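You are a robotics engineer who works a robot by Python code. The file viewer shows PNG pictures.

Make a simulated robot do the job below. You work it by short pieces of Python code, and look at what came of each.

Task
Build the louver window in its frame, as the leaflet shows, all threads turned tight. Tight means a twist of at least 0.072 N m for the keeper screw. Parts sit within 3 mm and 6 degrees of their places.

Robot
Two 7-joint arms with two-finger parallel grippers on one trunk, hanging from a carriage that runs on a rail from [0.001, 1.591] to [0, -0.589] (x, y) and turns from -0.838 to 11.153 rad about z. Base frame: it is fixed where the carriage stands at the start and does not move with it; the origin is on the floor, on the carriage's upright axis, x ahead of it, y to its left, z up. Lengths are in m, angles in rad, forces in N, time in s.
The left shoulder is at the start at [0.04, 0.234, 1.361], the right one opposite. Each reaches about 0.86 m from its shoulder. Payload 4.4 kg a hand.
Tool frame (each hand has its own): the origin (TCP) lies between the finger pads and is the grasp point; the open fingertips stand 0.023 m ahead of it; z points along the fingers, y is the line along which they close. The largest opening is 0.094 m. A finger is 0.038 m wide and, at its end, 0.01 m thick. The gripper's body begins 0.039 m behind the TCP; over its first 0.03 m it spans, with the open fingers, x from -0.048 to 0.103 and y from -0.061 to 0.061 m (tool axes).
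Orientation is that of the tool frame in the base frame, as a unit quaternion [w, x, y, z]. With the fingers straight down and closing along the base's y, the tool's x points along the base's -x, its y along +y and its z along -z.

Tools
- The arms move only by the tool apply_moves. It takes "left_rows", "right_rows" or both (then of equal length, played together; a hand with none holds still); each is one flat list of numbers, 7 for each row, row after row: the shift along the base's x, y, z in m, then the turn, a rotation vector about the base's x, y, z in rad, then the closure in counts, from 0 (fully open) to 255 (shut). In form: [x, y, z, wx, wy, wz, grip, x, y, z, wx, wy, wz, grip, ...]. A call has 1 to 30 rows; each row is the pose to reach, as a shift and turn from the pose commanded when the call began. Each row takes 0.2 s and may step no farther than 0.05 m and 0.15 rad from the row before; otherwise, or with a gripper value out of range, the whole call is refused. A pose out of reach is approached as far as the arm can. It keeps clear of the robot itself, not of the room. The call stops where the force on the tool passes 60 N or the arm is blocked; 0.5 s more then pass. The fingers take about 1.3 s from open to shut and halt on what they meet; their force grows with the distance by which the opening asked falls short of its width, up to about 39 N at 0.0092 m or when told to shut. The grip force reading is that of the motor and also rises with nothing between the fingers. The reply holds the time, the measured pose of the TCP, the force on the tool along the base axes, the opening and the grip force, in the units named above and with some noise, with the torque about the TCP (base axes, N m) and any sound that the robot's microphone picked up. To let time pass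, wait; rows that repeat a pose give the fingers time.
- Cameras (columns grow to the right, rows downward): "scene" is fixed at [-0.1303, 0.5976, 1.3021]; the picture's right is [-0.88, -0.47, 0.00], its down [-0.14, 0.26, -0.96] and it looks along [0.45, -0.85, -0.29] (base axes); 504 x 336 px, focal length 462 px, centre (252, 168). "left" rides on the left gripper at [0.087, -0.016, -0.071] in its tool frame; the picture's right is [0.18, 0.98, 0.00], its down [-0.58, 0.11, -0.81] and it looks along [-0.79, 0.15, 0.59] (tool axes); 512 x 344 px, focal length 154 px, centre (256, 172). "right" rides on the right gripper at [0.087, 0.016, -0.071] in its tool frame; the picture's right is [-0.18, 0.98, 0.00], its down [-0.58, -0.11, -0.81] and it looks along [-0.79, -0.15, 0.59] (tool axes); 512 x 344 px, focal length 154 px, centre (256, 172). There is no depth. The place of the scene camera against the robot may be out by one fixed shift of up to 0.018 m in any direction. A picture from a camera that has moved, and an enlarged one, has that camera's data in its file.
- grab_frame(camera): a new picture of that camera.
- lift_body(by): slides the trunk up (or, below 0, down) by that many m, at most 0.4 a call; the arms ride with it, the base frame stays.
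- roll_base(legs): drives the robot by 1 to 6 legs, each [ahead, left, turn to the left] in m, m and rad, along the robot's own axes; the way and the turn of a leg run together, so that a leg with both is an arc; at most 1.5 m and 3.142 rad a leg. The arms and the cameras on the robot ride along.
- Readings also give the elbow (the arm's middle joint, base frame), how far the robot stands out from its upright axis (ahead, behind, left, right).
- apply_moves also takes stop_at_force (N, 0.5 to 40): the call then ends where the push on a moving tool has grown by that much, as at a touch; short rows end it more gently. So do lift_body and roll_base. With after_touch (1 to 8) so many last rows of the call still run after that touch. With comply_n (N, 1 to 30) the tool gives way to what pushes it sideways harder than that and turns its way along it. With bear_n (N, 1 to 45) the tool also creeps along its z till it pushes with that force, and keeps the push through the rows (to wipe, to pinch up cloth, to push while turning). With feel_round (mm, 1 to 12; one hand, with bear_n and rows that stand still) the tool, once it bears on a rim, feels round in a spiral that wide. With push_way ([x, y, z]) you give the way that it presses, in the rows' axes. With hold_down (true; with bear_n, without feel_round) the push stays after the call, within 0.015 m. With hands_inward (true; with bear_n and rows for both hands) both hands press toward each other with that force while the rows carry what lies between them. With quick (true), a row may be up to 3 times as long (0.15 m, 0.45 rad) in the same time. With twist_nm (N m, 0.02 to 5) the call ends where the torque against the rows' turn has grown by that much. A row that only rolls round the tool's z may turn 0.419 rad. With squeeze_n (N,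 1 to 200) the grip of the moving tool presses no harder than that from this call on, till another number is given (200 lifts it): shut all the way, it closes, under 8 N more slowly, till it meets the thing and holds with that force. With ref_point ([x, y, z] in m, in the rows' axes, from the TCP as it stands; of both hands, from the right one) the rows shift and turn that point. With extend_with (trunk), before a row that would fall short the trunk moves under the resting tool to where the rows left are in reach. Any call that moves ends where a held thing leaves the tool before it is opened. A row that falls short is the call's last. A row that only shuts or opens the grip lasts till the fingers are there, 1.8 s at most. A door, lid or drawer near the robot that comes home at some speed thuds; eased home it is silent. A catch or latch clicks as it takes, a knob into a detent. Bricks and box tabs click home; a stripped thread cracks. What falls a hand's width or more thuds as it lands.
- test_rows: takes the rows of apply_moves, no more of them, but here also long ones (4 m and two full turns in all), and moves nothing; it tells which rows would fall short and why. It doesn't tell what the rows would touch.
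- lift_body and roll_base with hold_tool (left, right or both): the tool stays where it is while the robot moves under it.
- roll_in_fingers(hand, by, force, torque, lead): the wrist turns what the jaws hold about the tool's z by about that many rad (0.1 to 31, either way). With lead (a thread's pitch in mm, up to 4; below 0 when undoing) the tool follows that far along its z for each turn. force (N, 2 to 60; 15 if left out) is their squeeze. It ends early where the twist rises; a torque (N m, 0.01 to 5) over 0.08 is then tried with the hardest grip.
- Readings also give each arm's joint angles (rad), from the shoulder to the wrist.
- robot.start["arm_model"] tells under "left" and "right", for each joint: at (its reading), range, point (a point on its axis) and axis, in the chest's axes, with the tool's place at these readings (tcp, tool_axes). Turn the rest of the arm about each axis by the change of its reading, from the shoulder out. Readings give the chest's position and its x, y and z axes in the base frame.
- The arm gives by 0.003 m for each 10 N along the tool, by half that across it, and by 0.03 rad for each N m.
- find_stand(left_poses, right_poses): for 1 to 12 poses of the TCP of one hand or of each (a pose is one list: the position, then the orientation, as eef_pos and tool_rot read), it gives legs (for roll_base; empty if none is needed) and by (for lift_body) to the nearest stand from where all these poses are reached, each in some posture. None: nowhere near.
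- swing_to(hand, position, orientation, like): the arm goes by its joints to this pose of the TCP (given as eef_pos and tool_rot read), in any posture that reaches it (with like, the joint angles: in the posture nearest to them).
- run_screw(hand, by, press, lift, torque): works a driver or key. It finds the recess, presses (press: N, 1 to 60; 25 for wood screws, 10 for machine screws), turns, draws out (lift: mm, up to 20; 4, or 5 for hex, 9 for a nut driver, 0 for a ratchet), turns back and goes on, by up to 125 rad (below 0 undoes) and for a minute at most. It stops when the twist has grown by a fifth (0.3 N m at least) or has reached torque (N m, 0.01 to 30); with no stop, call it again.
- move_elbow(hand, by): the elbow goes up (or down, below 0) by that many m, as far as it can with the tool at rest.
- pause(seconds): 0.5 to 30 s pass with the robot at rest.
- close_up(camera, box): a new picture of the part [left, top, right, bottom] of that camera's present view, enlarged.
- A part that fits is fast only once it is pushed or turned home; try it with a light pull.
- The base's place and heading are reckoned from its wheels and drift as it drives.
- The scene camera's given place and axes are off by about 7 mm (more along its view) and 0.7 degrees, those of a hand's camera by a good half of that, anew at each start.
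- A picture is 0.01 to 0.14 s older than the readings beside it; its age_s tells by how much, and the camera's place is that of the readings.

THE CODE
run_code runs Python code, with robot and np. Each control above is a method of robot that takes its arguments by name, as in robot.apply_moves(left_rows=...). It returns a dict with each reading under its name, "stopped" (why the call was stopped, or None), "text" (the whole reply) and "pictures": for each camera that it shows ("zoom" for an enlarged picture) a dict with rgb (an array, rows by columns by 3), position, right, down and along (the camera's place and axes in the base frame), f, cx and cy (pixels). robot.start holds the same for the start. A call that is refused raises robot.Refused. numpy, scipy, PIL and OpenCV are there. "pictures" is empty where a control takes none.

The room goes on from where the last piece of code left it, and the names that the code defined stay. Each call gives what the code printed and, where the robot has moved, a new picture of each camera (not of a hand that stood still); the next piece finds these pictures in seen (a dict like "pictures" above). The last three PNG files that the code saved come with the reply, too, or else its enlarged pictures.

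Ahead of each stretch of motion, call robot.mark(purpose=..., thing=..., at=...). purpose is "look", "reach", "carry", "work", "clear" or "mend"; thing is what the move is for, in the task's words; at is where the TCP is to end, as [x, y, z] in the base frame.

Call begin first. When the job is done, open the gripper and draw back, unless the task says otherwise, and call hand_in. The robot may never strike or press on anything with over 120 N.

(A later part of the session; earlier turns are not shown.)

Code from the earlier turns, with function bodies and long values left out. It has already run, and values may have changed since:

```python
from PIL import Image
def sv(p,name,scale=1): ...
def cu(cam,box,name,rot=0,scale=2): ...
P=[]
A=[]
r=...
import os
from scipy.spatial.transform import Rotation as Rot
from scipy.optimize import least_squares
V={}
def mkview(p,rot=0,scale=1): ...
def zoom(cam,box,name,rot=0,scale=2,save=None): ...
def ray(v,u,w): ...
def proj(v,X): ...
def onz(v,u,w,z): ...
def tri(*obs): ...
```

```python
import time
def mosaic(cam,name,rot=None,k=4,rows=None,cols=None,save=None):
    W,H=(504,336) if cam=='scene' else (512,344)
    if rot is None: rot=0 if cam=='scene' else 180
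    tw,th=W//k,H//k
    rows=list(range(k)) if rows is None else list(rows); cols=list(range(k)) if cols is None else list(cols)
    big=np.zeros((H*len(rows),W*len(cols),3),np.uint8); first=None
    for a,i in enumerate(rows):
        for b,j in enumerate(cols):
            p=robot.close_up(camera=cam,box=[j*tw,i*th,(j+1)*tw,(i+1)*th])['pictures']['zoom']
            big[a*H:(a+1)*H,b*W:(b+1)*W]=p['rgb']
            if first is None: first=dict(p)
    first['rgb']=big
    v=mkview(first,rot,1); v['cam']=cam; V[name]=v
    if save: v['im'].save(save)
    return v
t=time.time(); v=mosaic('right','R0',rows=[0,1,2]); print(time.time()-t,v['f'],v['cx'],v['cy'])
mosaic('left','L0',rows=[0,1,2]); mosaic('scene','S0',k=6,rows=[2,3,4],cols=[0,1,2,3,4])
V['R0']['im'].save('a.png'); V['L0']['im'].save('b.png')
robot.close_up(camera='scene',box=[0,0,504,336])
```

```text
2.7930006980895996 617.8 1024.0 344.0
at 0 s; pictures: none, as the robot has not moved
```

View /workdir/runs/start0/a.png

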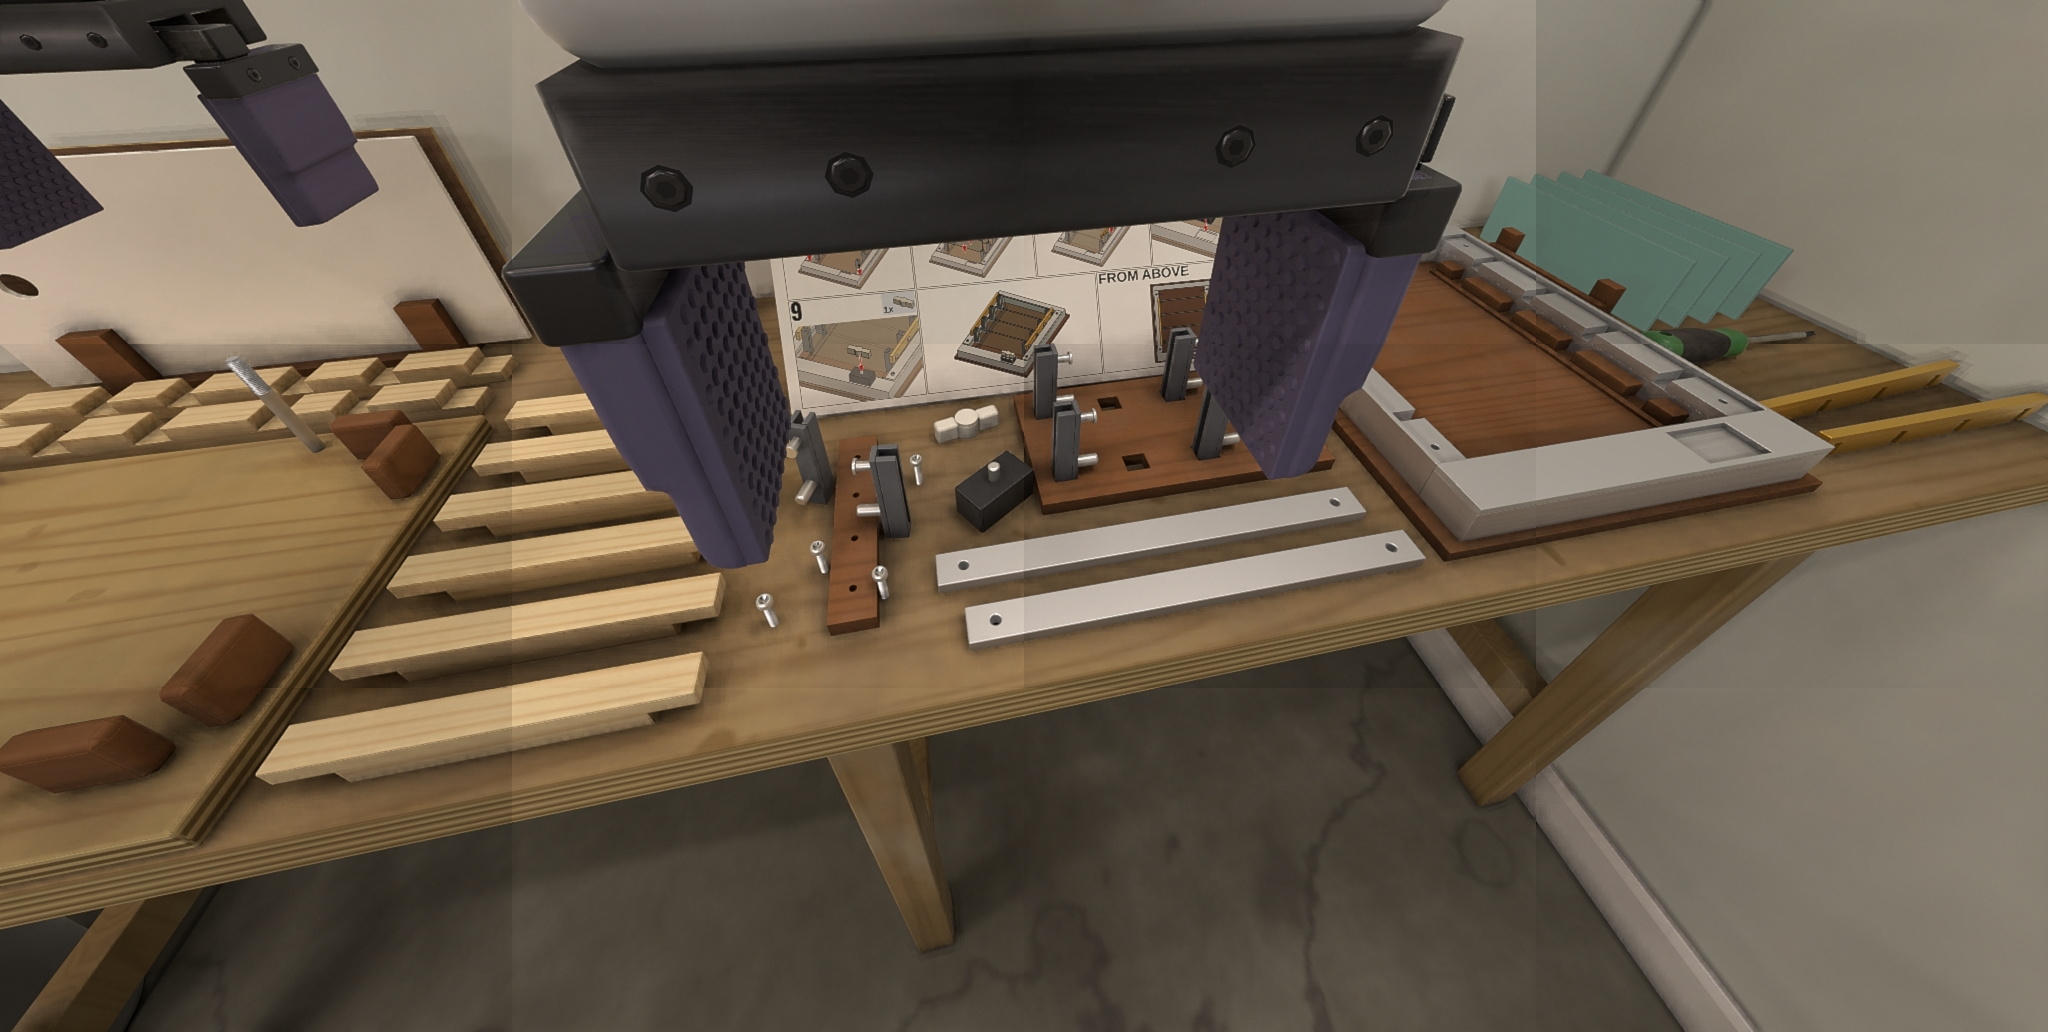

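View /workdir/runs/start0/b.png

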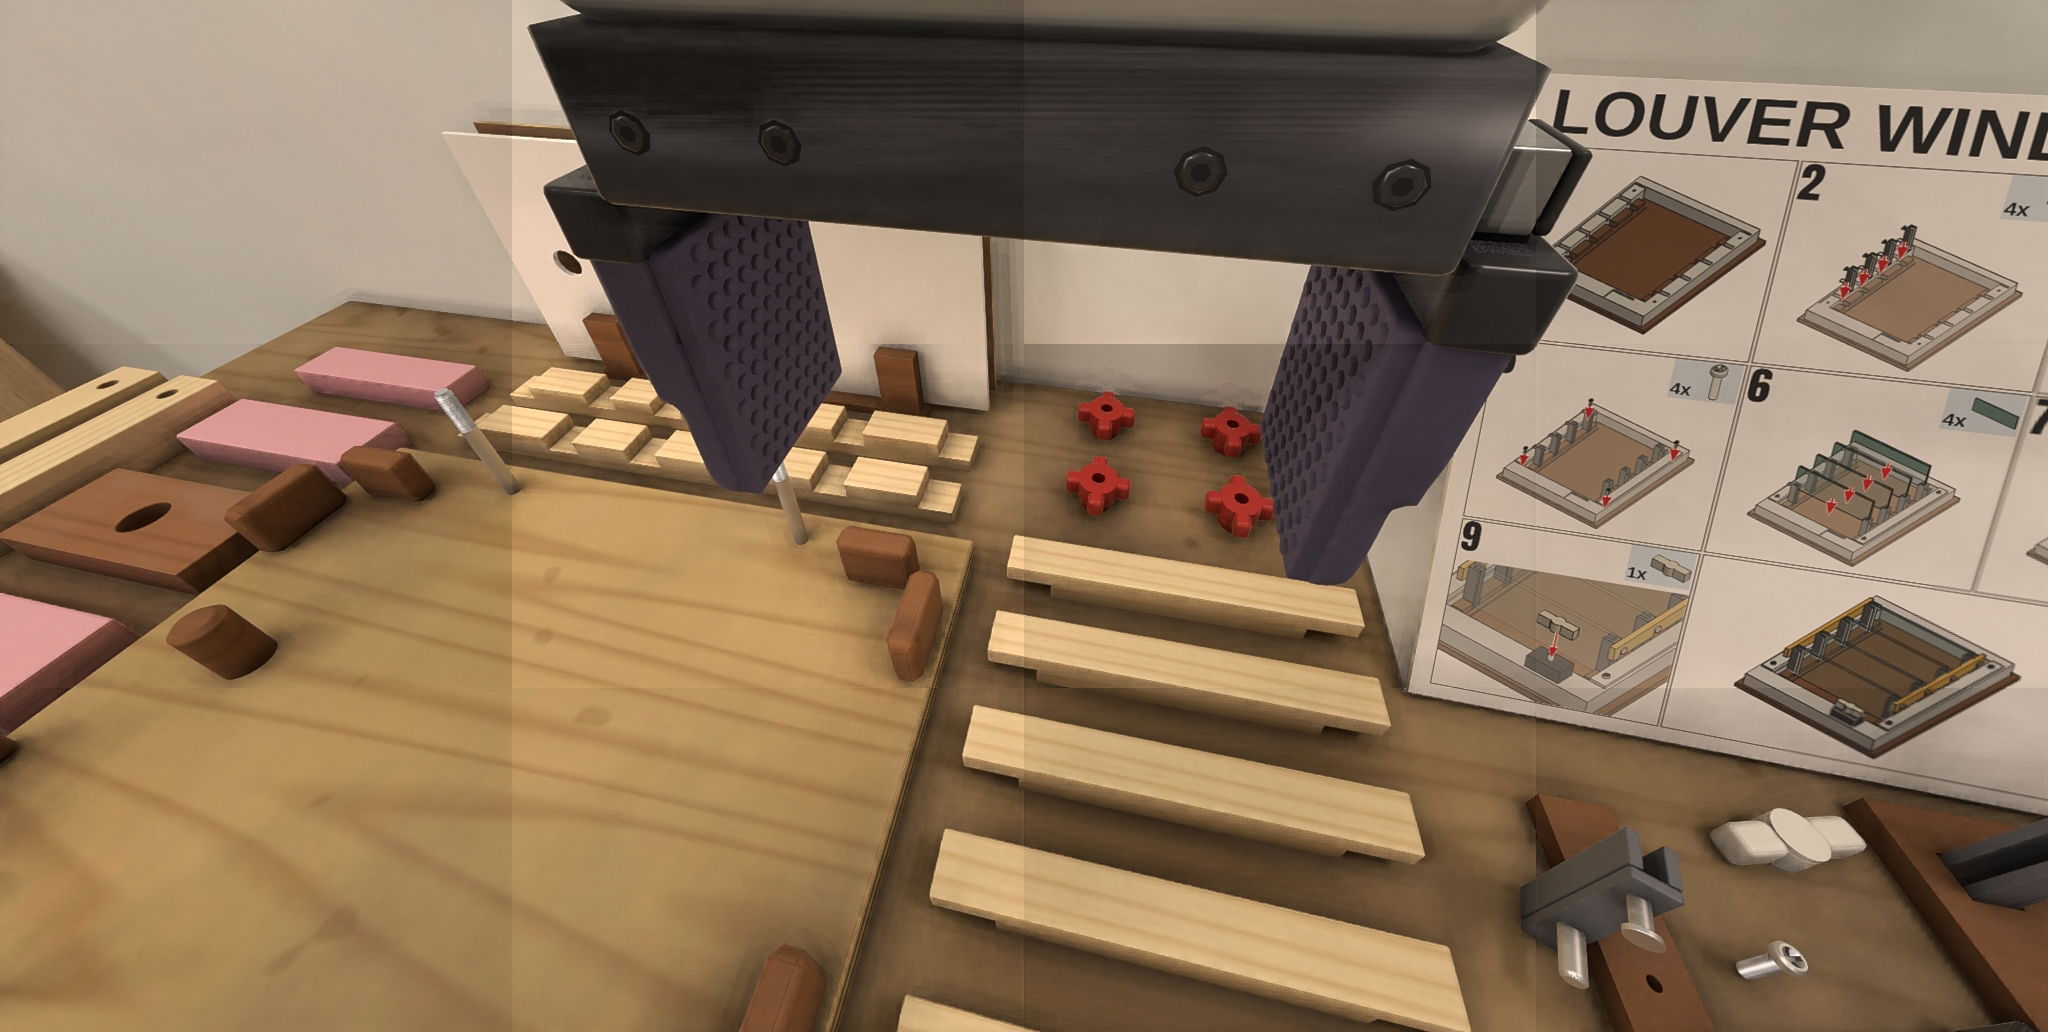

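```python
print('screw4',tri(('r0a',657,188),('l0a',730,527)))
print('screw4 foot',tri(('r0a',663,240),('l0a',632,556)))
print('knob',tri(('r0a',765,97),('l0a',752,267)))
print('knob',tri(('R0',966,416),('L0',1800,832)))
print('leaflet 9',tri(('R0',797,311),('L0',1471,536)))
print('leaflet 9 arrow',tri(('R0',862,373),('L0',1552,657)))
print('slat corner',tri(('R0',389,584),('L0',931,897)))
print('hole',tri(('R0',855,495),('L0',1654,984)))
z=0.836
for n,(u,w) in dict(boardNL=(1446,558),boardNR=(1820,488),tedge1=(1024,712),tedge2=(1800,530),tedge3=(0,895),rackNL=(1046,513),rackNR=(1333,468),leafL=(795,417),leafR=(1160,372),bar1=(1838,448),tipdrv=(1812,335),tableend=(1900,358),tableend2=(2030,410)).items(): print(n,onz('R0',u,w,z))
for n,(u,w) in dict(NL=(1476,514),NR=(1834,449),FR=(1462,231)).items(): print(n,onz('R0',u,w,z+0.038))
for n,(u,w) in dict(hNL=(1434,447),hNR=(1722,402),hFR=(1466,246)).items(): print(n,onz('R0',u,w,z+0.034))
def qdown(yaw):
    # fingers down; yaw 0: camera on the robot's side, looking +x; yaw = direction in which the camera looks
    R=Rot.from_euler('z',yaw)*Rot.from_quat([0,1,0,0]); q=R.as_quat(); return [q[3],q[0],q[1],q[2]]
poses=[[0.41,-0.23,0.88]+qdown(0),[0.53,-0.26,0.92]+qdown(0),[0.69,-0.92,0.9]+qdown(0),[0.69,-0.66,0.9]+qdown(0),[0.45,-1.2,0.87]+qdown(0),[0.64,-1.07,0.92]+qdown(0)]
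print(robot.find_stand(right_poses=poses)['text'])
print(robot.find_stand(right_poses=poses[:4])['text'])
```

```text
screw4 (array([ 0.5058, -0.3111,  0.8684]), array([0.0012, 0.0012]))
screw4 foot (array([ 0.5055, -0.3108,  0.8444]), array([0.0006, 0.0006]))
knob (array([ 0.5513, -0.3511,  0.8603]), array([0.0012, 0.0012]))
knob (array([ 0.5518, -0.3508,  0.8606]), array([0.0008, 0.0008]))
leaflet 9 (array([ 0.6297, -0.2297,  0.9223]), array([0.0002, 0.0002]))
leaflet 9 arrow (array([ 0.602 , -0.2735,  0.876 ]), array([0.0002, 0.0002]))
slat corner (array([ 0.4663, -0.0059,  0.8647]), array([0.0016, 0.0016]))
hole (array([ 0.4925, -0.2679,  0.8554]), array([0.001, 0.001]))
boardNL [ 0.3869 -0.6479  0.836 ]
boardNR [ 0.3891 -0.9607  0.836 ]
tedge1 [ 0.3446 -0.3583  0.836 ]
tedge2 [ 0.3622 -0.9028  0.836 ]
tedge3 [0.3526 0.0939 0.836 ]
rackNL [ 0.4701 -0.3973  0.836 ]
rackNR [ 0.4717 -0.6202  0.836 ]
leafL [ 0.604  -0.2128  0.836 ]
leafR [ 0.6056 -0.5324  0.836 ]
bar1 [ 0.4185 -1.0233  0.836 ]
tipdrv [ 0.5442 -1.1861  0.836 ]
tableend [ 0.4996 -1.2231  0.836 ]
tableend2 [ 0.4239 -1.2372  0.836 ]
NL [ 0.3911 -0.6552  0.874 ]
NR [ 0.3945 -0.9448  0.874 ]
FR [ 0.7437 -0.9438  0.874 ]
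hNL [ 0.4503 -0.6746  0.87  ]
hNR [ 0.4523 -0.9282  0.87  ]
hFR [ 0.7168 -0.928   0.87  ]
legs: [[-0.0004, -0.5857, 0.0], [0.0, 0.0, 1.047]]
by: -0.2
legs: [[-0.0004, -0.5857, 0.0], [0.0, 0.0, 1.047]]
by: -0.1
at 0 s; pictures: scene
```

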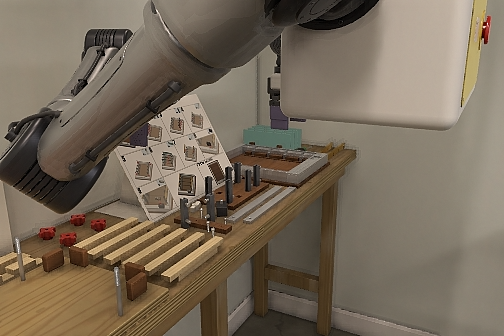

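```python
z=0.843
print('back wall',onz('L0',1024,385,z),onz('L0',350,300,z),onz('L0',1260,408,z))
print('side wall',onz('R0',1900,358,z),onz('R0',2030,410,z),onz('R0',1770,300,z))
print('corner',[onz('R0',1705,0,zz) for zz in (1.0,1.1,1.2)], ray('R0',1705,0), ray('R0',1610,170))
AM=robot.start['arm_model']
def fk(hand,q,full=False):
    m=AM[hand]; R=np.eye(3); t=np.zeros(3); pts=[]
    for i in range(7):
        a=np.array(m['axis'][i]); a/=np.linalg.norm(a); p=np.array(m['point'][i])
        pts.append(R@p+t)
        Ri=Rot.from_rotvec(a*(q[i]-m['at'][i])).as_matrix(); ti=p-Ri@p
        t=R@ti+t; R=R@Ri
    P=R@np.array(m['tcp'])+t; A=R@np.array(m['tool_axes']).T
    return (P,A,np.array(pts)) if full else (P,A)
def Rdown(yaw): return (Rot.from_euler('z',yaw)*Rot.from_quat([0,1,0,0])).as_matrix()
def ik(hand,P,A,stand,q0=None,tries=1):
    # stand=(x,y,z,yaw) of chest
    Rc=Rot.from_euler('z',stand[3]).as_matrix(); Pc=Rc.T@(np.array(P)-np.array(stand[:3])); Ac=Rc.T@A
    rg=np.array(AM[hand]['range']); best=None
    q00=np.clip(np.array(AM[hand]['at'] if q0 is None else q0,float),rg[:,0]+0.021,rg[:,1]-0.021)
    for k in range(tries):
        qs=q00 if k==0 else np.random.uniform(rg[:,0]+0.05,rg[:,1]-0.05)
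        def f(q):
            p,a=fk(hand,q); return np.r_[(p-Pc)*10,Rot.from_matrix(a@Ac.T).as_rotvec(),0.003*(q-q00)]
        s=least_squares(f,qs,bounds=(rg[:,0]+0.02,rg[:,1]-0.02),max_nfev=60)
        e=np.linalg.norm(s.fun[:6])
        if best is None or e<best[0]: best=(e,s.x)
        if e<2e-3: break
    pts=fk(hand,best[1],True)[2]@Rc.T+np.array(stand[:3])
    return best[0],best[1],pts
print(fk('right',AM['right']['at'],True))
T=[('scr1',[0.415,-0.225,0.89],0),('clipL',[0.50,-0.24,0.92],0.8),('farL',[0.71,-0.675,0.905],0),('farR',[0.71,-0.93,0.905],0),('farRdrv',[0.71,-0.93,1.06],0),('nearL',[0.45,-0.675,0.905],0),('nearR',[0.45,-0.93,0.905],0),
('clipFL',[0.67,-0.69,0.93],-1.57),('clipFR',[0.67,-0.91,0.93],1.57),('clipNL',[0.49,-0.69,0.93],-1.57),('clipNR',[0.49,-0.91,0.93],1.57),('rack',[0.49,-0.42,0.93],1.57),('glass',[0.64,-1.08,0.93],0),('bar',[0.42,-1.11,0.87],1.57),('glassin',[0.67,-0.8,1.0],1.57)]
for st in [(0,-0.585,1.30,0.6),(0,-0.585,1.26,0.8),(0,-0.585,1.36,0.8)]:
    print(st)
    for n,P,yw in T:
        e,q,pts=ik('right',P,Rdown(yw),st,q0=[0.5,0.8,-0.5,1.5,0.8,-1.5,0.5+yw*0.5])
        print('  ',n,round(e,3),q.round(2),pts[3].round(2))
```

```text
back wall [0.7935 0.0204 0.843 ] [0.7995 0.7076 0.843 ] [ 0.7999 -0.1684  0.843 ]
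side wall [ 0.4937 -1.2054  0.843 ] [ 0.4194 -1.2193  0.843 ] [ 0.5958 -1.2014  0.843 ]
corner [array([ 1.412 , -2.0428,  1.    ]), array([ 0.7703, -1.1379,  1.1   ]), array([ 0.1287, -0.233 ,  1.2   ])] (array([ 0.198 , -0.3307,  1.1892]), array([ 0.5761, -0.8125, -0.0898])) (array([ 0.198 , -0.3307,  1.1892]), array([ 0.5567, -0.7893, -0.2591]))
(array([ 0.2846, -0.3467, -0.2444]), array([[-1.    , -0.0015,  0.0001],
       [-0.0015,  1.    , -0.0009],
       [-0.0001, -0.0009, -1.    ]]), array([[ 0.04  , -0.1614,  0.    ],
       [ 0.04  , -0.2343,  0.    ],
       [ 0.0434, -0.3454, -0.017 ],
       [ 0.0815, -0.6022, -0.0645],
       [ 0.1634, -0.5317, -0.0764],
       [ 0.2845, -0.3465, -0.0824],
       [ 0.2845, -0.3466, -0.1374]]))
(0, -0.585, 1.3, 0.6)
   scr1 0.0 [ 0.89 -0.05 -1.14  1.05  0.77 -1.57  1.55] [ 0.39 -0.55  1.08]
   clipL 0.0 [ 1.03  0.03 -1.18  0.94  0.93 -1.52  0.62] [ 0.43 -0.56  1.12]
   farL 0.0 [ 0.54  0.76 -0.43  1.29  0.86 -1.61  0.7 ] [ 0.45 -0.87  1.08]
   farR 0.0 [ 0.13  1.1  -0.14  1.18  1.14 -1.41  0.31] [ 0.4  -1.    1.13]
   farRdrv 0.0 [ 0.11  1.17  0.19  1.4   1.12 -1.79  0.36] [ 0.4  -1.02  1.16]
   nearL 0.0 [-0.01  0.96 -0.45  2.2   0.83 -1.61  1.35] [ 0.36 -0.99  1.08]
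   nearR 0.0 [ 0.24  1.79 -1.33  2.09  1.08 -0.54  1.22] [ 0.37 -1.07  1.35]
   clipFL 0.0 [ 0.38  0.36  0.26  1.53  0.24 -1.99  1.89] [ 0.37 -0.78  0.99]
   clipFR 0.0 [ 0.06  1.39 -0.44  1.45  1.43 -1.17 -1.02] [ 0.4  -1.04  1.22]
   clipNL 0.0 [-0.08  0.57  0.03  2.15  0.63 -1.99  2.47] [ 0.28 -0.92  0.98]
   clipNR 0.0 [ 0.14  1.81 -1.1   2.06  1.27 -0.62 -0.48] [ 0.38 -1.06  1.36]
   rack 0.0 [ 0.78  0.51 -1.05  1.7   0.91 -1.7  -0.01] [ 0.46 -0.75  1.07]
   glass 0.0 [-0.36  1.    0.6   1.21  1.01 -1.55 -0.02] [ 0.32 -1.05  1.12]
   bar 0.0 [-0.14  1.8  -1.44  1.69  0.1   0.1   0.53] [ 0.38 -1.06  1.35]
   glassin 0.0 [ 0.34  1.27 -0.45  1.64  1.28 -1.5  -0.78] [ 0.42 -1.01  1.19]
(0, -0.585, 1.26, 0.8)
   scr1 0.0 [ 0.93  0.26 -1.17  1.39  0.93 -1.63  1.78] [ 0.46 -0.55  1.05]
   clipL 0.0 [ 0.99  0.34 -1.09  1.3   0.98 -1.65  0.8 ] [ 0.48 -0.57  1.07]
   farL 0.0 [ 0.17  1.04 -0.15  1.52  1.05 -1.59  0.83] [ 0.47 -0.9   1.08]
   farR 0.0 [-0.54  1.06  0.62  1.34  1.15 -1.49  0.3 ] [ 0.39 -1.    1.1 ]
   farRdrv 0.0 [-0.38  1.06  0.95  1.5   1.02 -1.99  0.28] [ 0.41 -0.99  1.11]
   nearL 0.0 [ 0.07  1.52 -0.8   2.38  0.97 -1.13  1.77] [ 0.48 -0.96  1.22]
   nearR 0.0 [ 0.53  2.03 -1.81  2.18  1.04 -0.37  1.25] [ 0.39 -1.02  1.38]
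   clipFL 0.0 [ 0.08  0.7   0.34  1.73  0.68 -1.99  2.2 ] [ 0.41 -0.86  0.98]
   clipFR 0.0 [ 0.53  1.81 -1.34  1.58  1.85 -0.79 -1.08] [ 0.45 -1.    1.31]
   clipNL 0.095 [ 1.99  1.72 -2.55  2.3   1.19 -1.16  2.98] [ 0.45 -1.    1.22]
   clipNR 0.0 [-0.29  2.12 -1.21  2.16  0.3  -0.07  0.69] [ 0.48 -0.91  1.42]
   rack 0.0 [ 0.69  0.76 -0.9   1.93  1.   -1.75  0.13] [ 0.51 -0.74  1.05]
   glass 0.0 [ 0.89  1.9  -1.87  1.3   2.2  -0.78 -0.11] [ 0.4  -1.03  1.31]
   bar 0.0 [ 0.19  1.87 -2.05  1.72  1.08  0.31 -0.4 ] [ 0.44 -1.    1.34]
   glassin 0.0 [-0.37  1.03  0.62  1.78  1.11 -1.85 -0.89] [ 0.41 -0.98  1.09]
(0, -0.585, 1.36, 0.8)
   scr1 0.0 [ 0.79  0.17 -1.11  1.15  0.76 -1.47  1.63] [ 0.41 -0.55  1.11]
   clipL 0.0 [ 0.87  0.26 -1.07  1.09  0.85 -1.48  0.69] [ 0.45 -0.56  1.13]
   farL 0.0 [ 0.21  0.96 -0.33  1.31  1.   -1.37  0.77] [ 0.46 -0.88  1.15]
   farR 0.0 [-0.36  1.36 -0.29  1.11  1.68 -0.9   0.3 ] [ 0.46 -0.98  1.27]
   farRdrv 0.0 [-0.37  0.96  0.8   1.42  0.95 -1.79  0.23] [ 0.39 -0.98  1.17]
   nearL 0.0 [-0.22  1.23 -0.58  2.15  0.79 -1.16  1.62] [ 0.44 -0.97  1.22]
   nearR 0.0 [ 0.4   1.74 -1.84  1.97  0.53 -0.28  1.82] [ 0.45 -1.    1.39]
   clipFL 0.0 [ 0.1   0.47  0.43  1.55  0.39 -1.83  1.96] [ 0.37 -0.8   1.04]
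   clipFR 0.0 [ 0.13  1.61 -1.1   1.4   1.88 -0.63 -1.12] [ 0.48 -0.97  1.35]
   clipNL 0.0 [-0.48  0.9   0.05  2.12  0.8  -1.49  2.77] [ 0.35 -0.98  1.14]
   clipNR 0.0 [-0.43  1.83 -1.04  1.97  0.49 -0.18  0.45] [ 0.49 -0.95  1.42]
   rack 0.0 [ 0.59  0.71 -0.98  1.75  0.87 -1.54  0.06] [ 0.48 -0.75  1.12]
   glass 0.0 [ 0.13  1.63 -1.52  1.09  2.8  -0.57 -0.48] [ 0.47 -0.98  1.35]
   bar 0.0 [-0.45  1.58 -1.48  1.49  1.36  0.37 -0.54] [ 0.46 -0.99  1.33]
   glassin 0.0 [ 0.27  1.64 -0.94  1.66  1.59 -0.89 -0.73] [ 0.48 -0.97  1.37]
at 0 s; pictures: none, as the robot has not moved
```

```python
robot.mark(purpose='reach',thing='louver clips',at=[0.43,-0.655,1.118])
r=robot.roll_base(legs=[[0,0,0.6],[-0.53*np.sin(0.6),-0.53*np.cos(0.6),0]])
print(r['text']); LAST=r
```

```text
time_s: 5.0
left_eef_pos: [0.4343, -0.2893, 1.1021]
left_tool_rot: [0.0, -0.289, 0.957, 0.0]
left_force: [-0.1, -0.2, 0.1]
left_ft_torque: [-0.05, 0.02, 0.0]
left_finger_gap: 0.0939
left_gripper_force: 0.0
left_joint angles: [0.909, 0.058, -0.967, 1.58, 0.833, -2.011, 1.14]
left_elbow: [0.1609, -0.1472, 1.1467]
right_eef_pos: [0.4289, -0.6646, 1.117]
right_tool_rot: [0.001, -0.29, 0.957, -0.001]
right_force: [0.5, -1.8, 0.3]
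right_ft_torque: [-0.02, -0.02, 0.02]
right_finger_gap: 0.0941
right_gripper_force: 0.1
right_joint angles: [0.197, 1.415, -0.457, 2.508, 1.274, -1.545, 0.99]
right_elbow: [0.4023, -0.9897, 1.2943]
trunk travel left (down, up): [-0.578, 0.192]
robot x, y, heading: [-0.0, -0.5291, 0.583]
stands out: [0.546, 0.094, 0.308, 0.677]
chest position: [-0.0005, -0.5336, 1.3611]
chest axes: [[0.8332, 0.5529, 0.0001], [-0.5529, 0.8332, -0.0001], [-0.0002, 0.0, 1.0]]
at 5 s; pictures: scene, right, left
```

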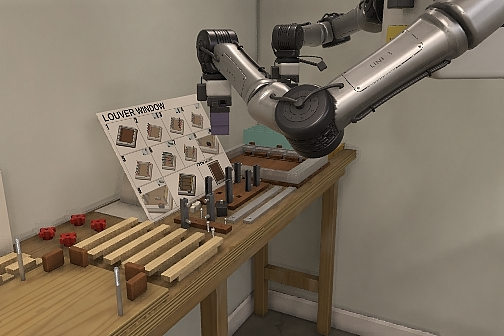

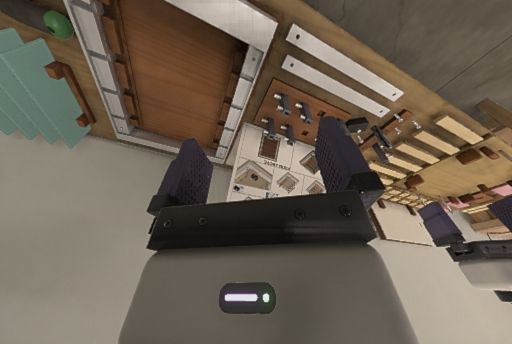

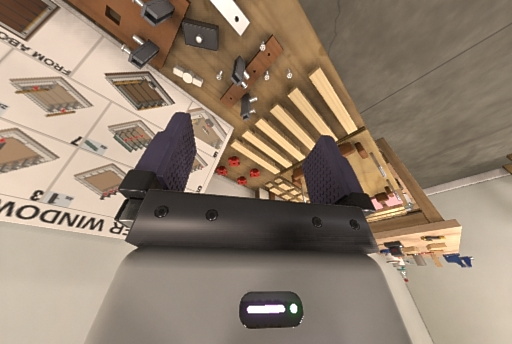

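```python
def q2R(q): return Rot.from_quat([q[1],q[2],q[3],q[0]]).as_matrix()
for h in ('left','right'):
    for rr,pp in ((robot.start,robot.start['pictures'][h]),(LAST,seen[h])):
        A=q2R(rr[h+'_tool_rot']); print(h,A.T@(pp['position']-np.array(rr[h+'_eef_pos'])),A.T@pp['along'],A.T@pp['right'])
print(LAST['right_eef_pos'],LAST['right_tool_rot'], list(LAST['pictures'].keys()))
mosaic('right','R1',rows=[0,1,2],save='R1.png'); mosaic('left','L1',rows=[0,1,2],save='L1.png'); mosaic('scene','S1',k=6,rows=[1,2,3,4],cols=[1,2,3,4],save='S1.png')
```

```text
left [ 0.0859 -0.0139 -0.0716] [-0.7923  0.148   0.592 ] [ 0.1835  0.983  -0.0003]
left [ 0.0886 -0.0152 -0.0709] [-0.7925  0.1459  0.5921] [0.1828 0.9831 0.0022]
right [ 0.0869  0.017  -0.0715] [-0.7929 -0.1479  0.5911] [-0.1843  0.9829 -0.0013]
right [ 0.0859  0.0162 -0.0706] [-0.7926 -0.1483  0.5913] [-0.1842  0.9829 -0.0004]
[0.4289, -0.6646, 1.117] [0.001, -0.29, 0.957, -0.001] []
at 5 s; pictures: none, as the robot has not moved
```

View /workdir/runs/start0/R1.png

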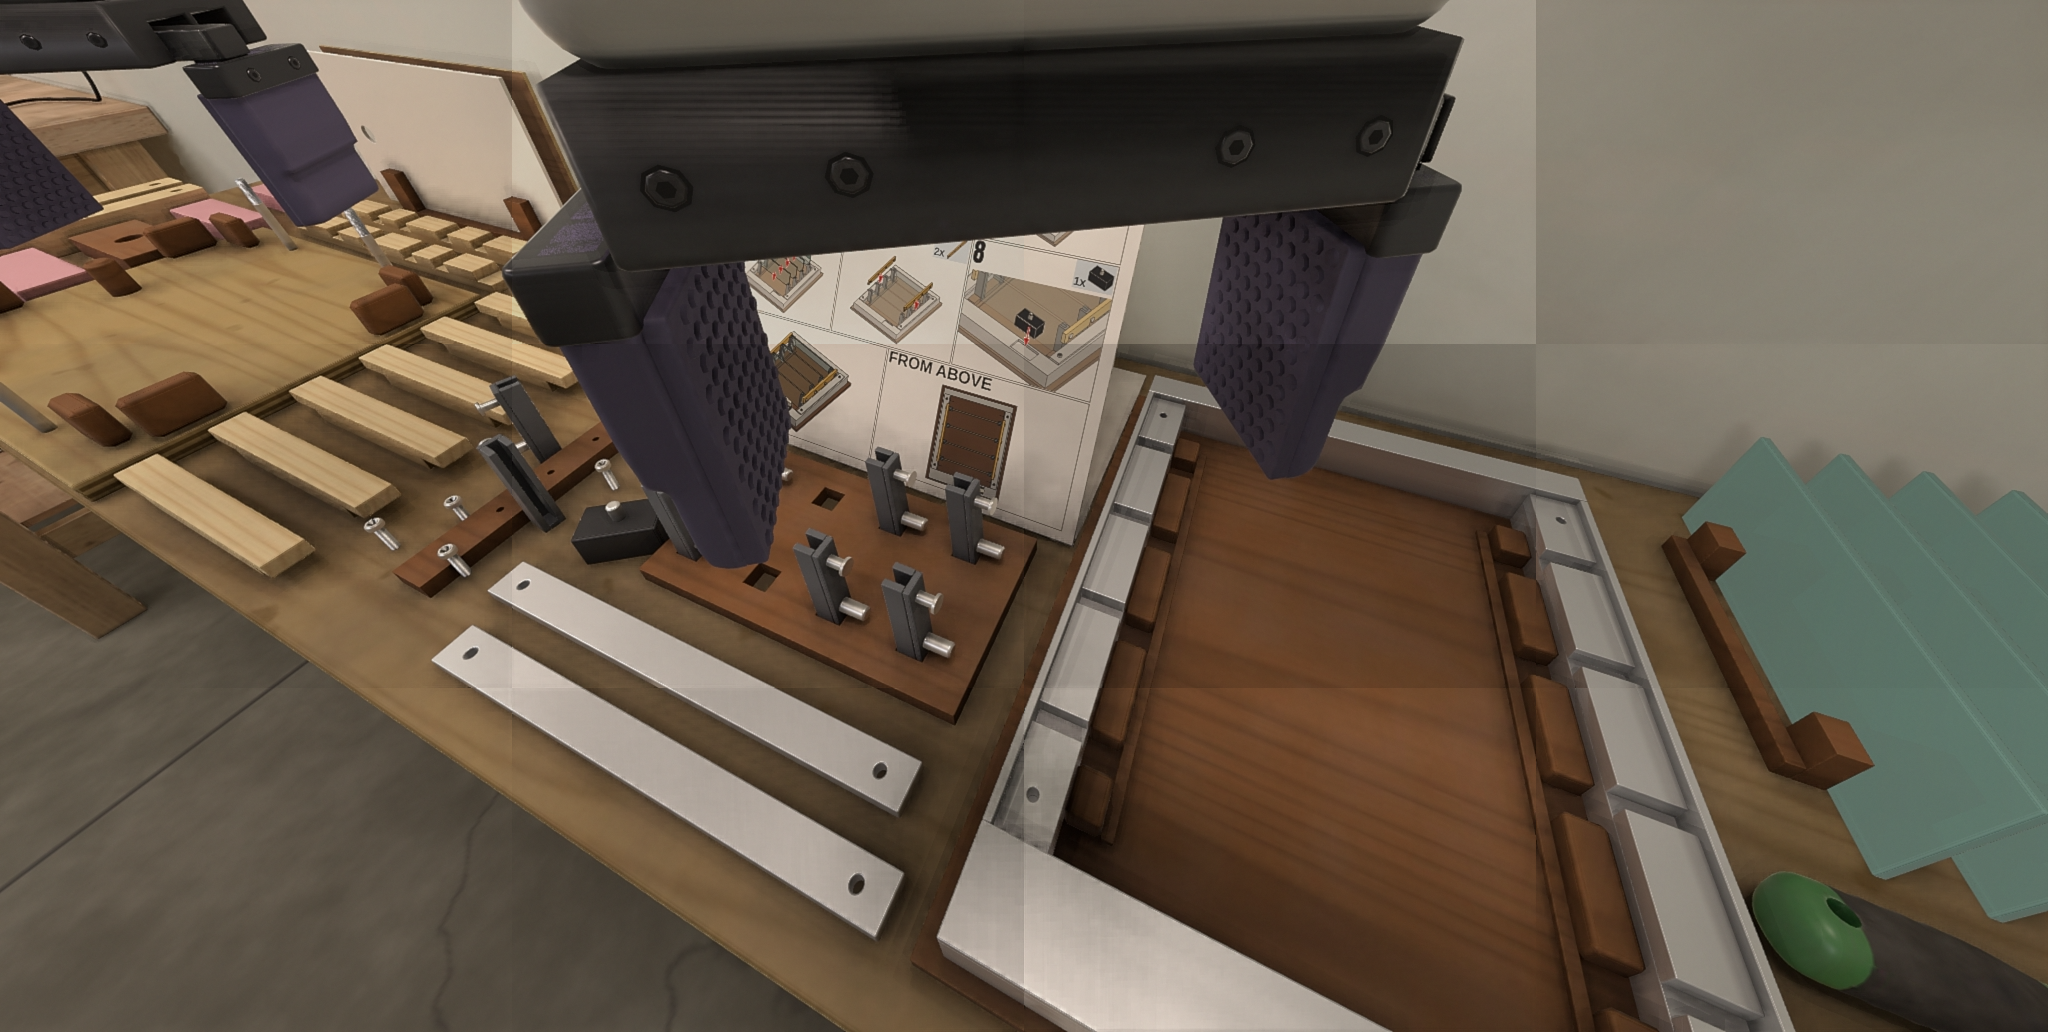

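View /workdir/runs/start0/L1.png

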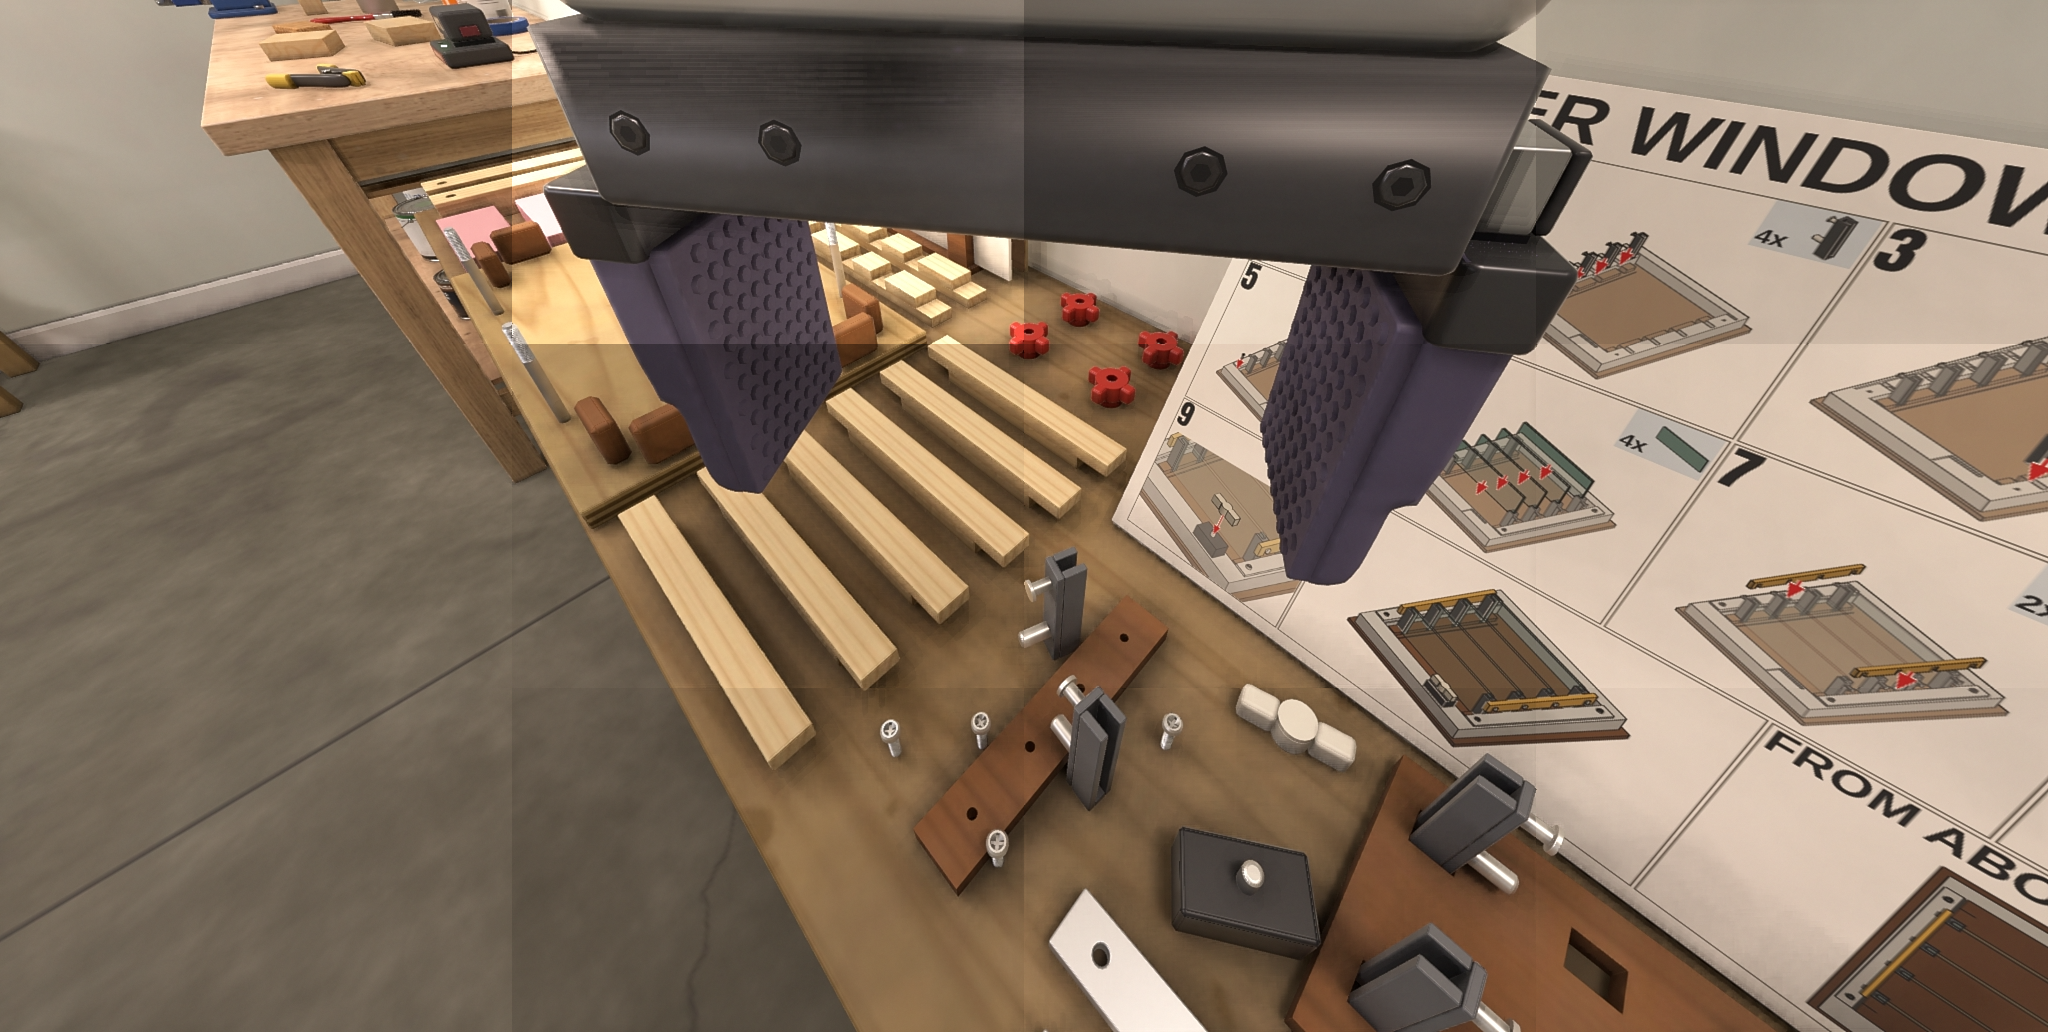

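View /workdir/runs/start0/S1.png

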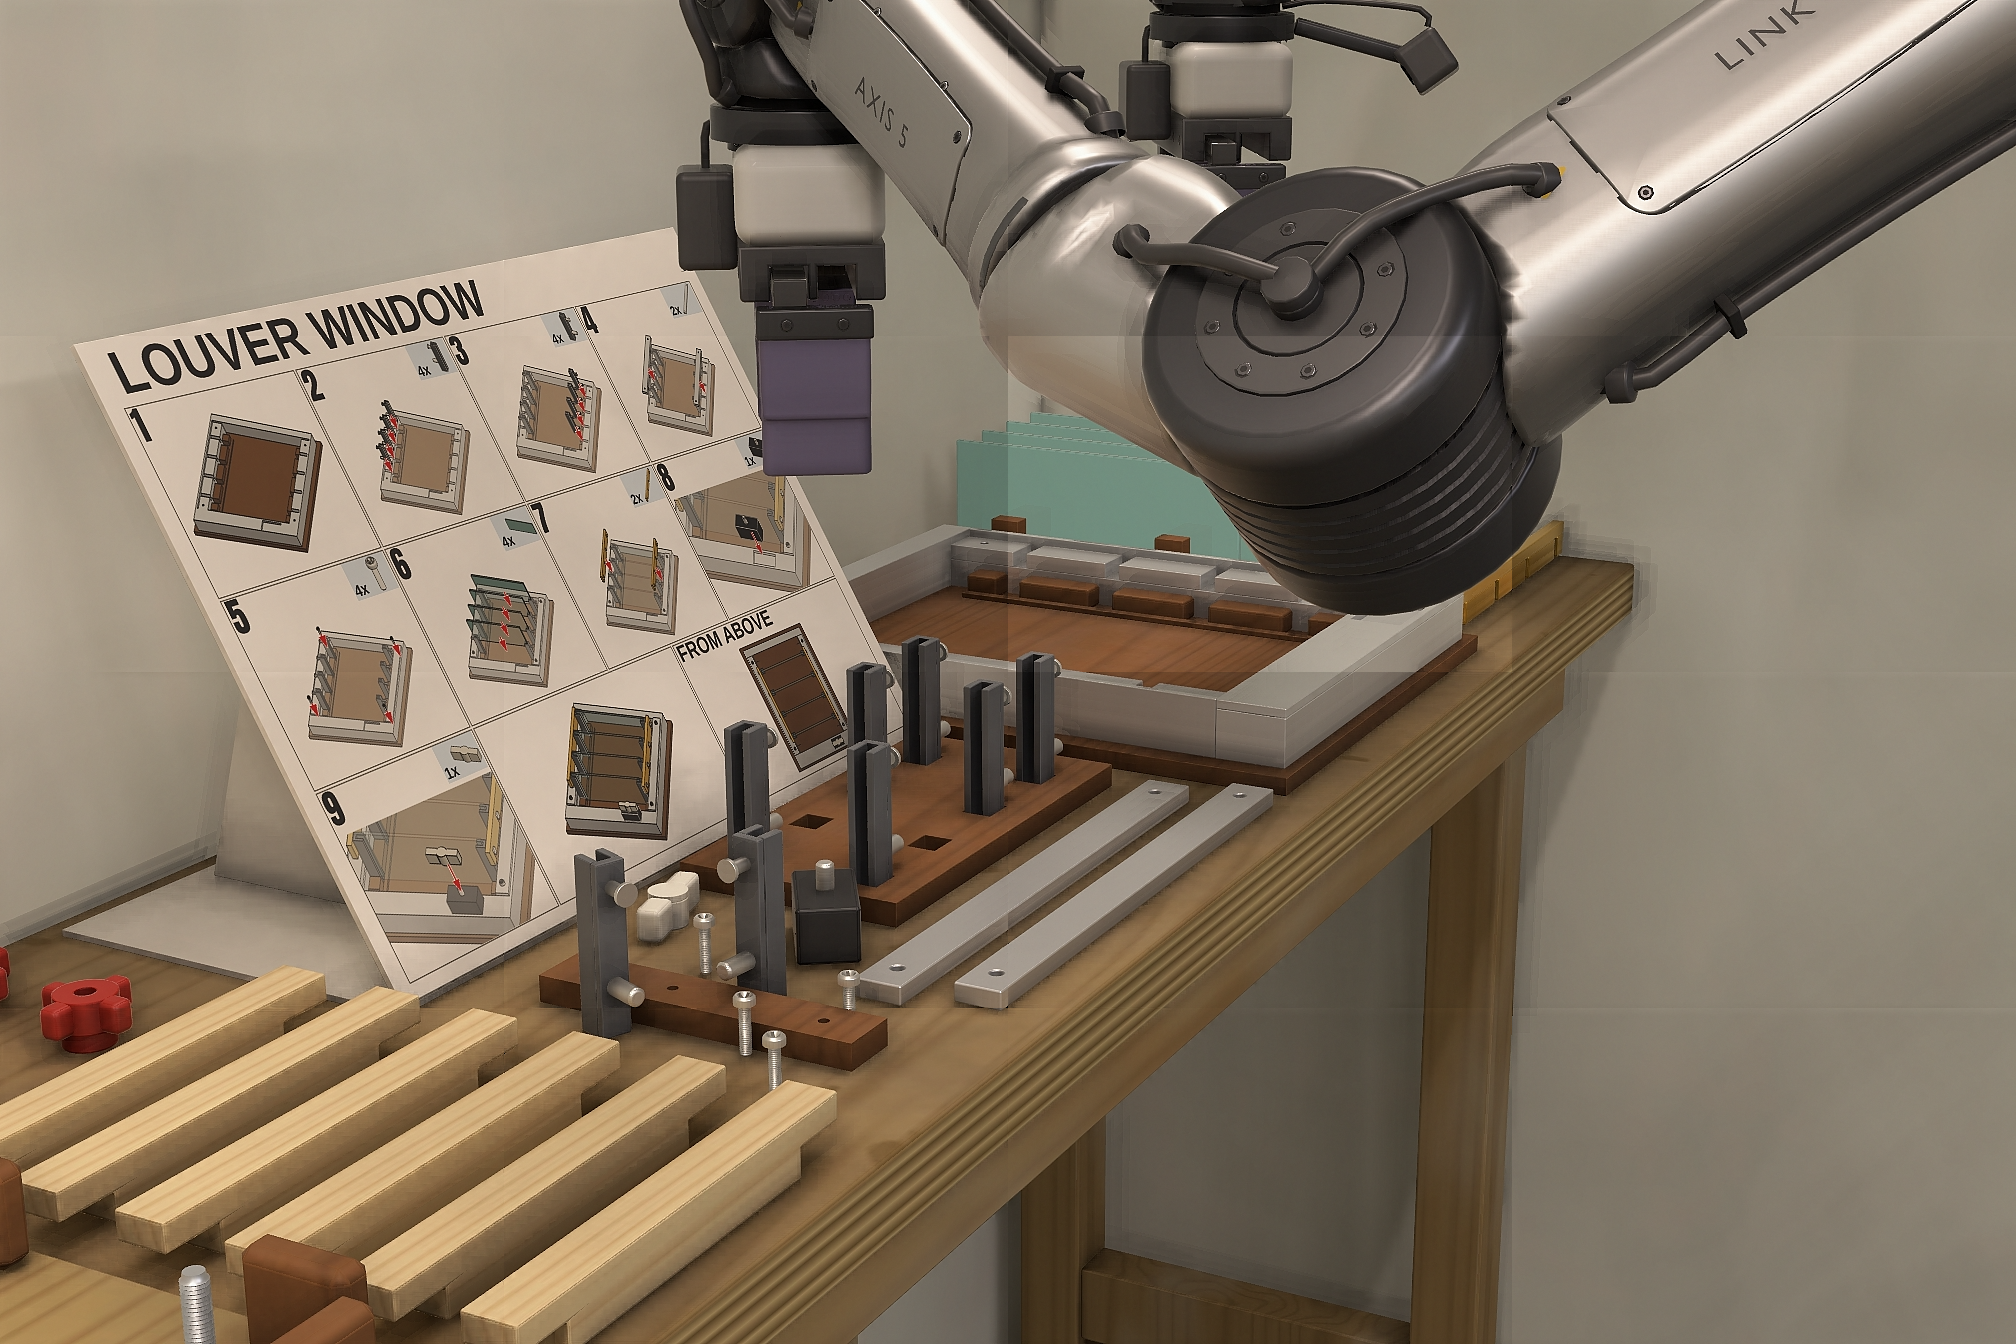

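```python
zoom('right',[205,115,290,172],'r1a',180,save='a.png')
zoom('right',[70,110,155,167],'r1b',180,save='b.png')
zoom('right',[240,135,325,192],'r1c',180,save='c.png')
```

```text
at 5 s; pictures: a.png, b.png, c.png
```

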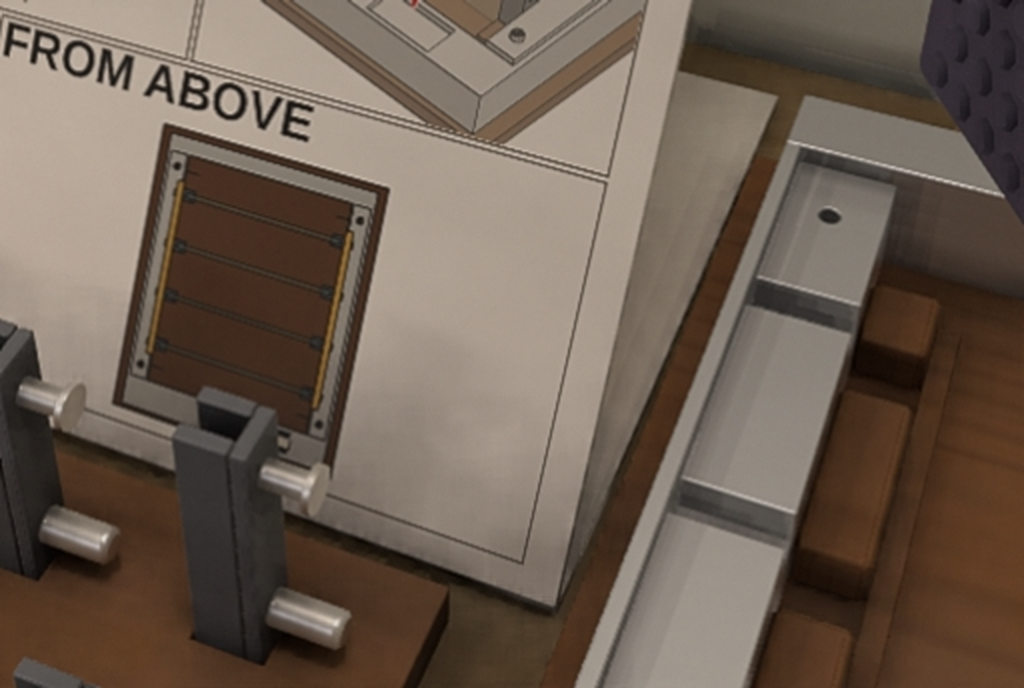

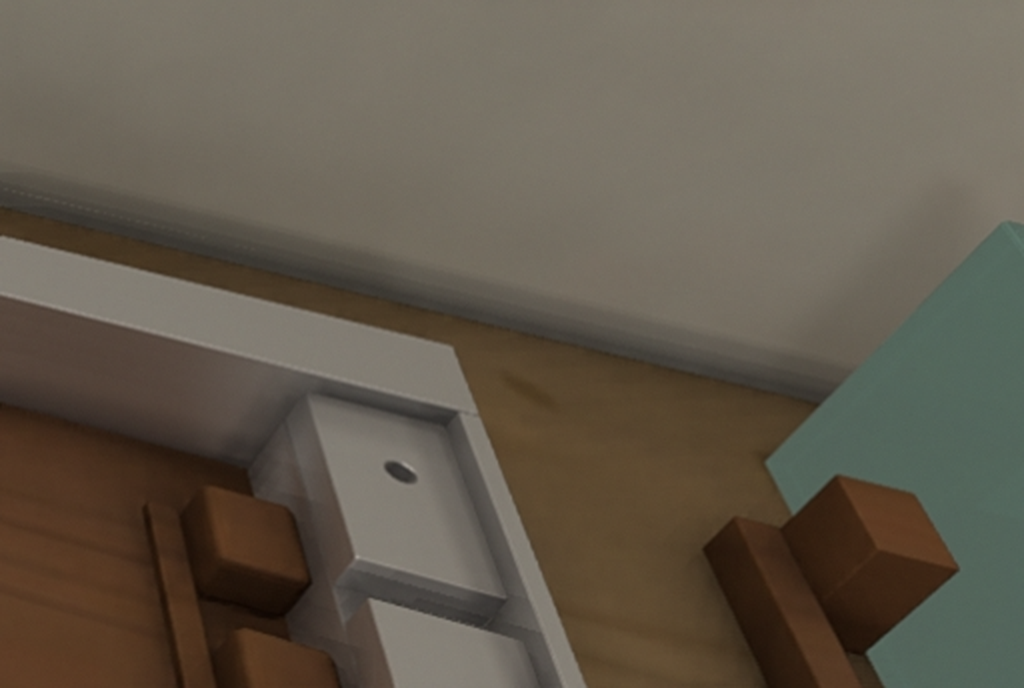

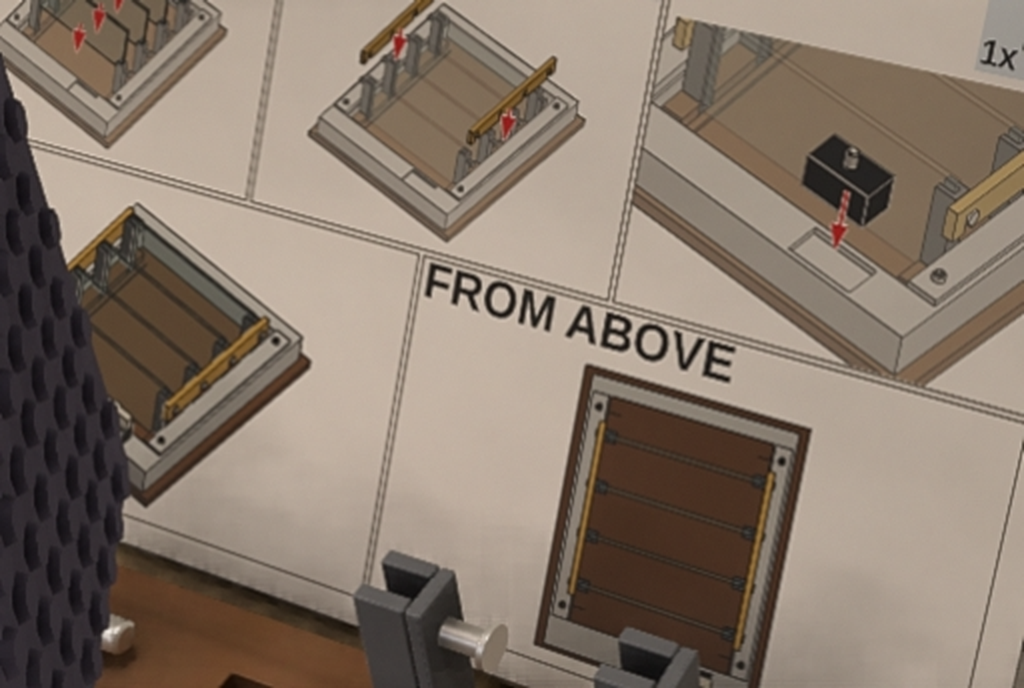

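```python
mosaic('right','R1x',k=8,rows=[0,1,2,3],cols=[0,1,2,3,4,5,6]); mosaic('left','L1x',k=8,rows=[0,1,2,3],cols=[0,1,2,3,4])
OBS={
'R0':dict(aL=(963,565),aR=(1335,502),bL=(995,619),bR=(1391,547),h1=(853,588),h2=(854,538),h3=(855,495),h4=(857,457),s1=(765,601),s2=(817,547),s3=(880,573),s4=(915,460),stud=(993,466),knob=(966,416),NL=(1434,447),NR=(1722,402),FR=(1466,246),cNL=(1476,514)),
'R1':dict(aL=(523,584),aR=(880,771),bL=(470,653),bR=(856,884),h2=(500,509),h3=(550,472),h4=(596,439),s1=(374,524),s2=(451,501),s3=(448,551),s4=(602,465),stud=(613,507),NL=(1032,794),FL=(1163,415),FR=(1561,520),cNL=(938,937)),
'L1':dict(aL=(1101,955),h1=(971,813),h2=(1030,746),h4=(1124,637),s1=(890,729),s2=(981,720),s3=(997,843),s4=(1173,722),stud=(1253,873),knob=(1298,722)),
'L0':dict(h3=(1654,984),s4=(1790,957),knob=(1800,832)),
'S1':dict(aL=(898,968),aR=(1155,791),bL=(996,972),bR=(1240,795),h1=(824,1021),h3=(672,988),s1=(774,1036),s2=(743,996),s3=(849,974),s4=(704,916),stud=(825,863),knob=(671,889),FR=(984,542),cNL=(1286,711))}
from PIL import ImageDraw
def sheet(items,name,half=24,sc=4,ncol=8):
    # items: (view,u,v,label)
    S=2*half*sc; nr=(len(items)+ncol-1)//ncol
    out=Image.new('RGB',(S*min(ncol,len(items)),S*nr))
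    for i,(vn,u,w,lab) in enumerate(items):
        v=V[vn] if isinstance(vn,str) else vn
        im=v['im'].transform((S,S),Image.AFFINE,(1/sc,0,u-half,0,1/sc,w-half),Image.BICUBIC); d=ImageDraw.Draw(im)
        c=S/2
        for a,b in (((c-14,c),(c-4,c)),((c+4,c),(c+14,c)),((c,c-14),(c,c-4)),((c,c+4),(c,c+14))): d.line([a,b],fill=(255,0,0))
        d.text((2,2),lab,fill=(255,255,0)); out.paste(im,((i%ncol)*S,(i//ncol)*S))
    out.save(name)
sheet([(vn,u,w,vn+' '+k) for vn,o in OBS.items() for k,(u,w) in o.items()],'sheet.png',half=20,sc=4,ncol=10)
```

```text
at 5 s; pictures: sheet.png
```

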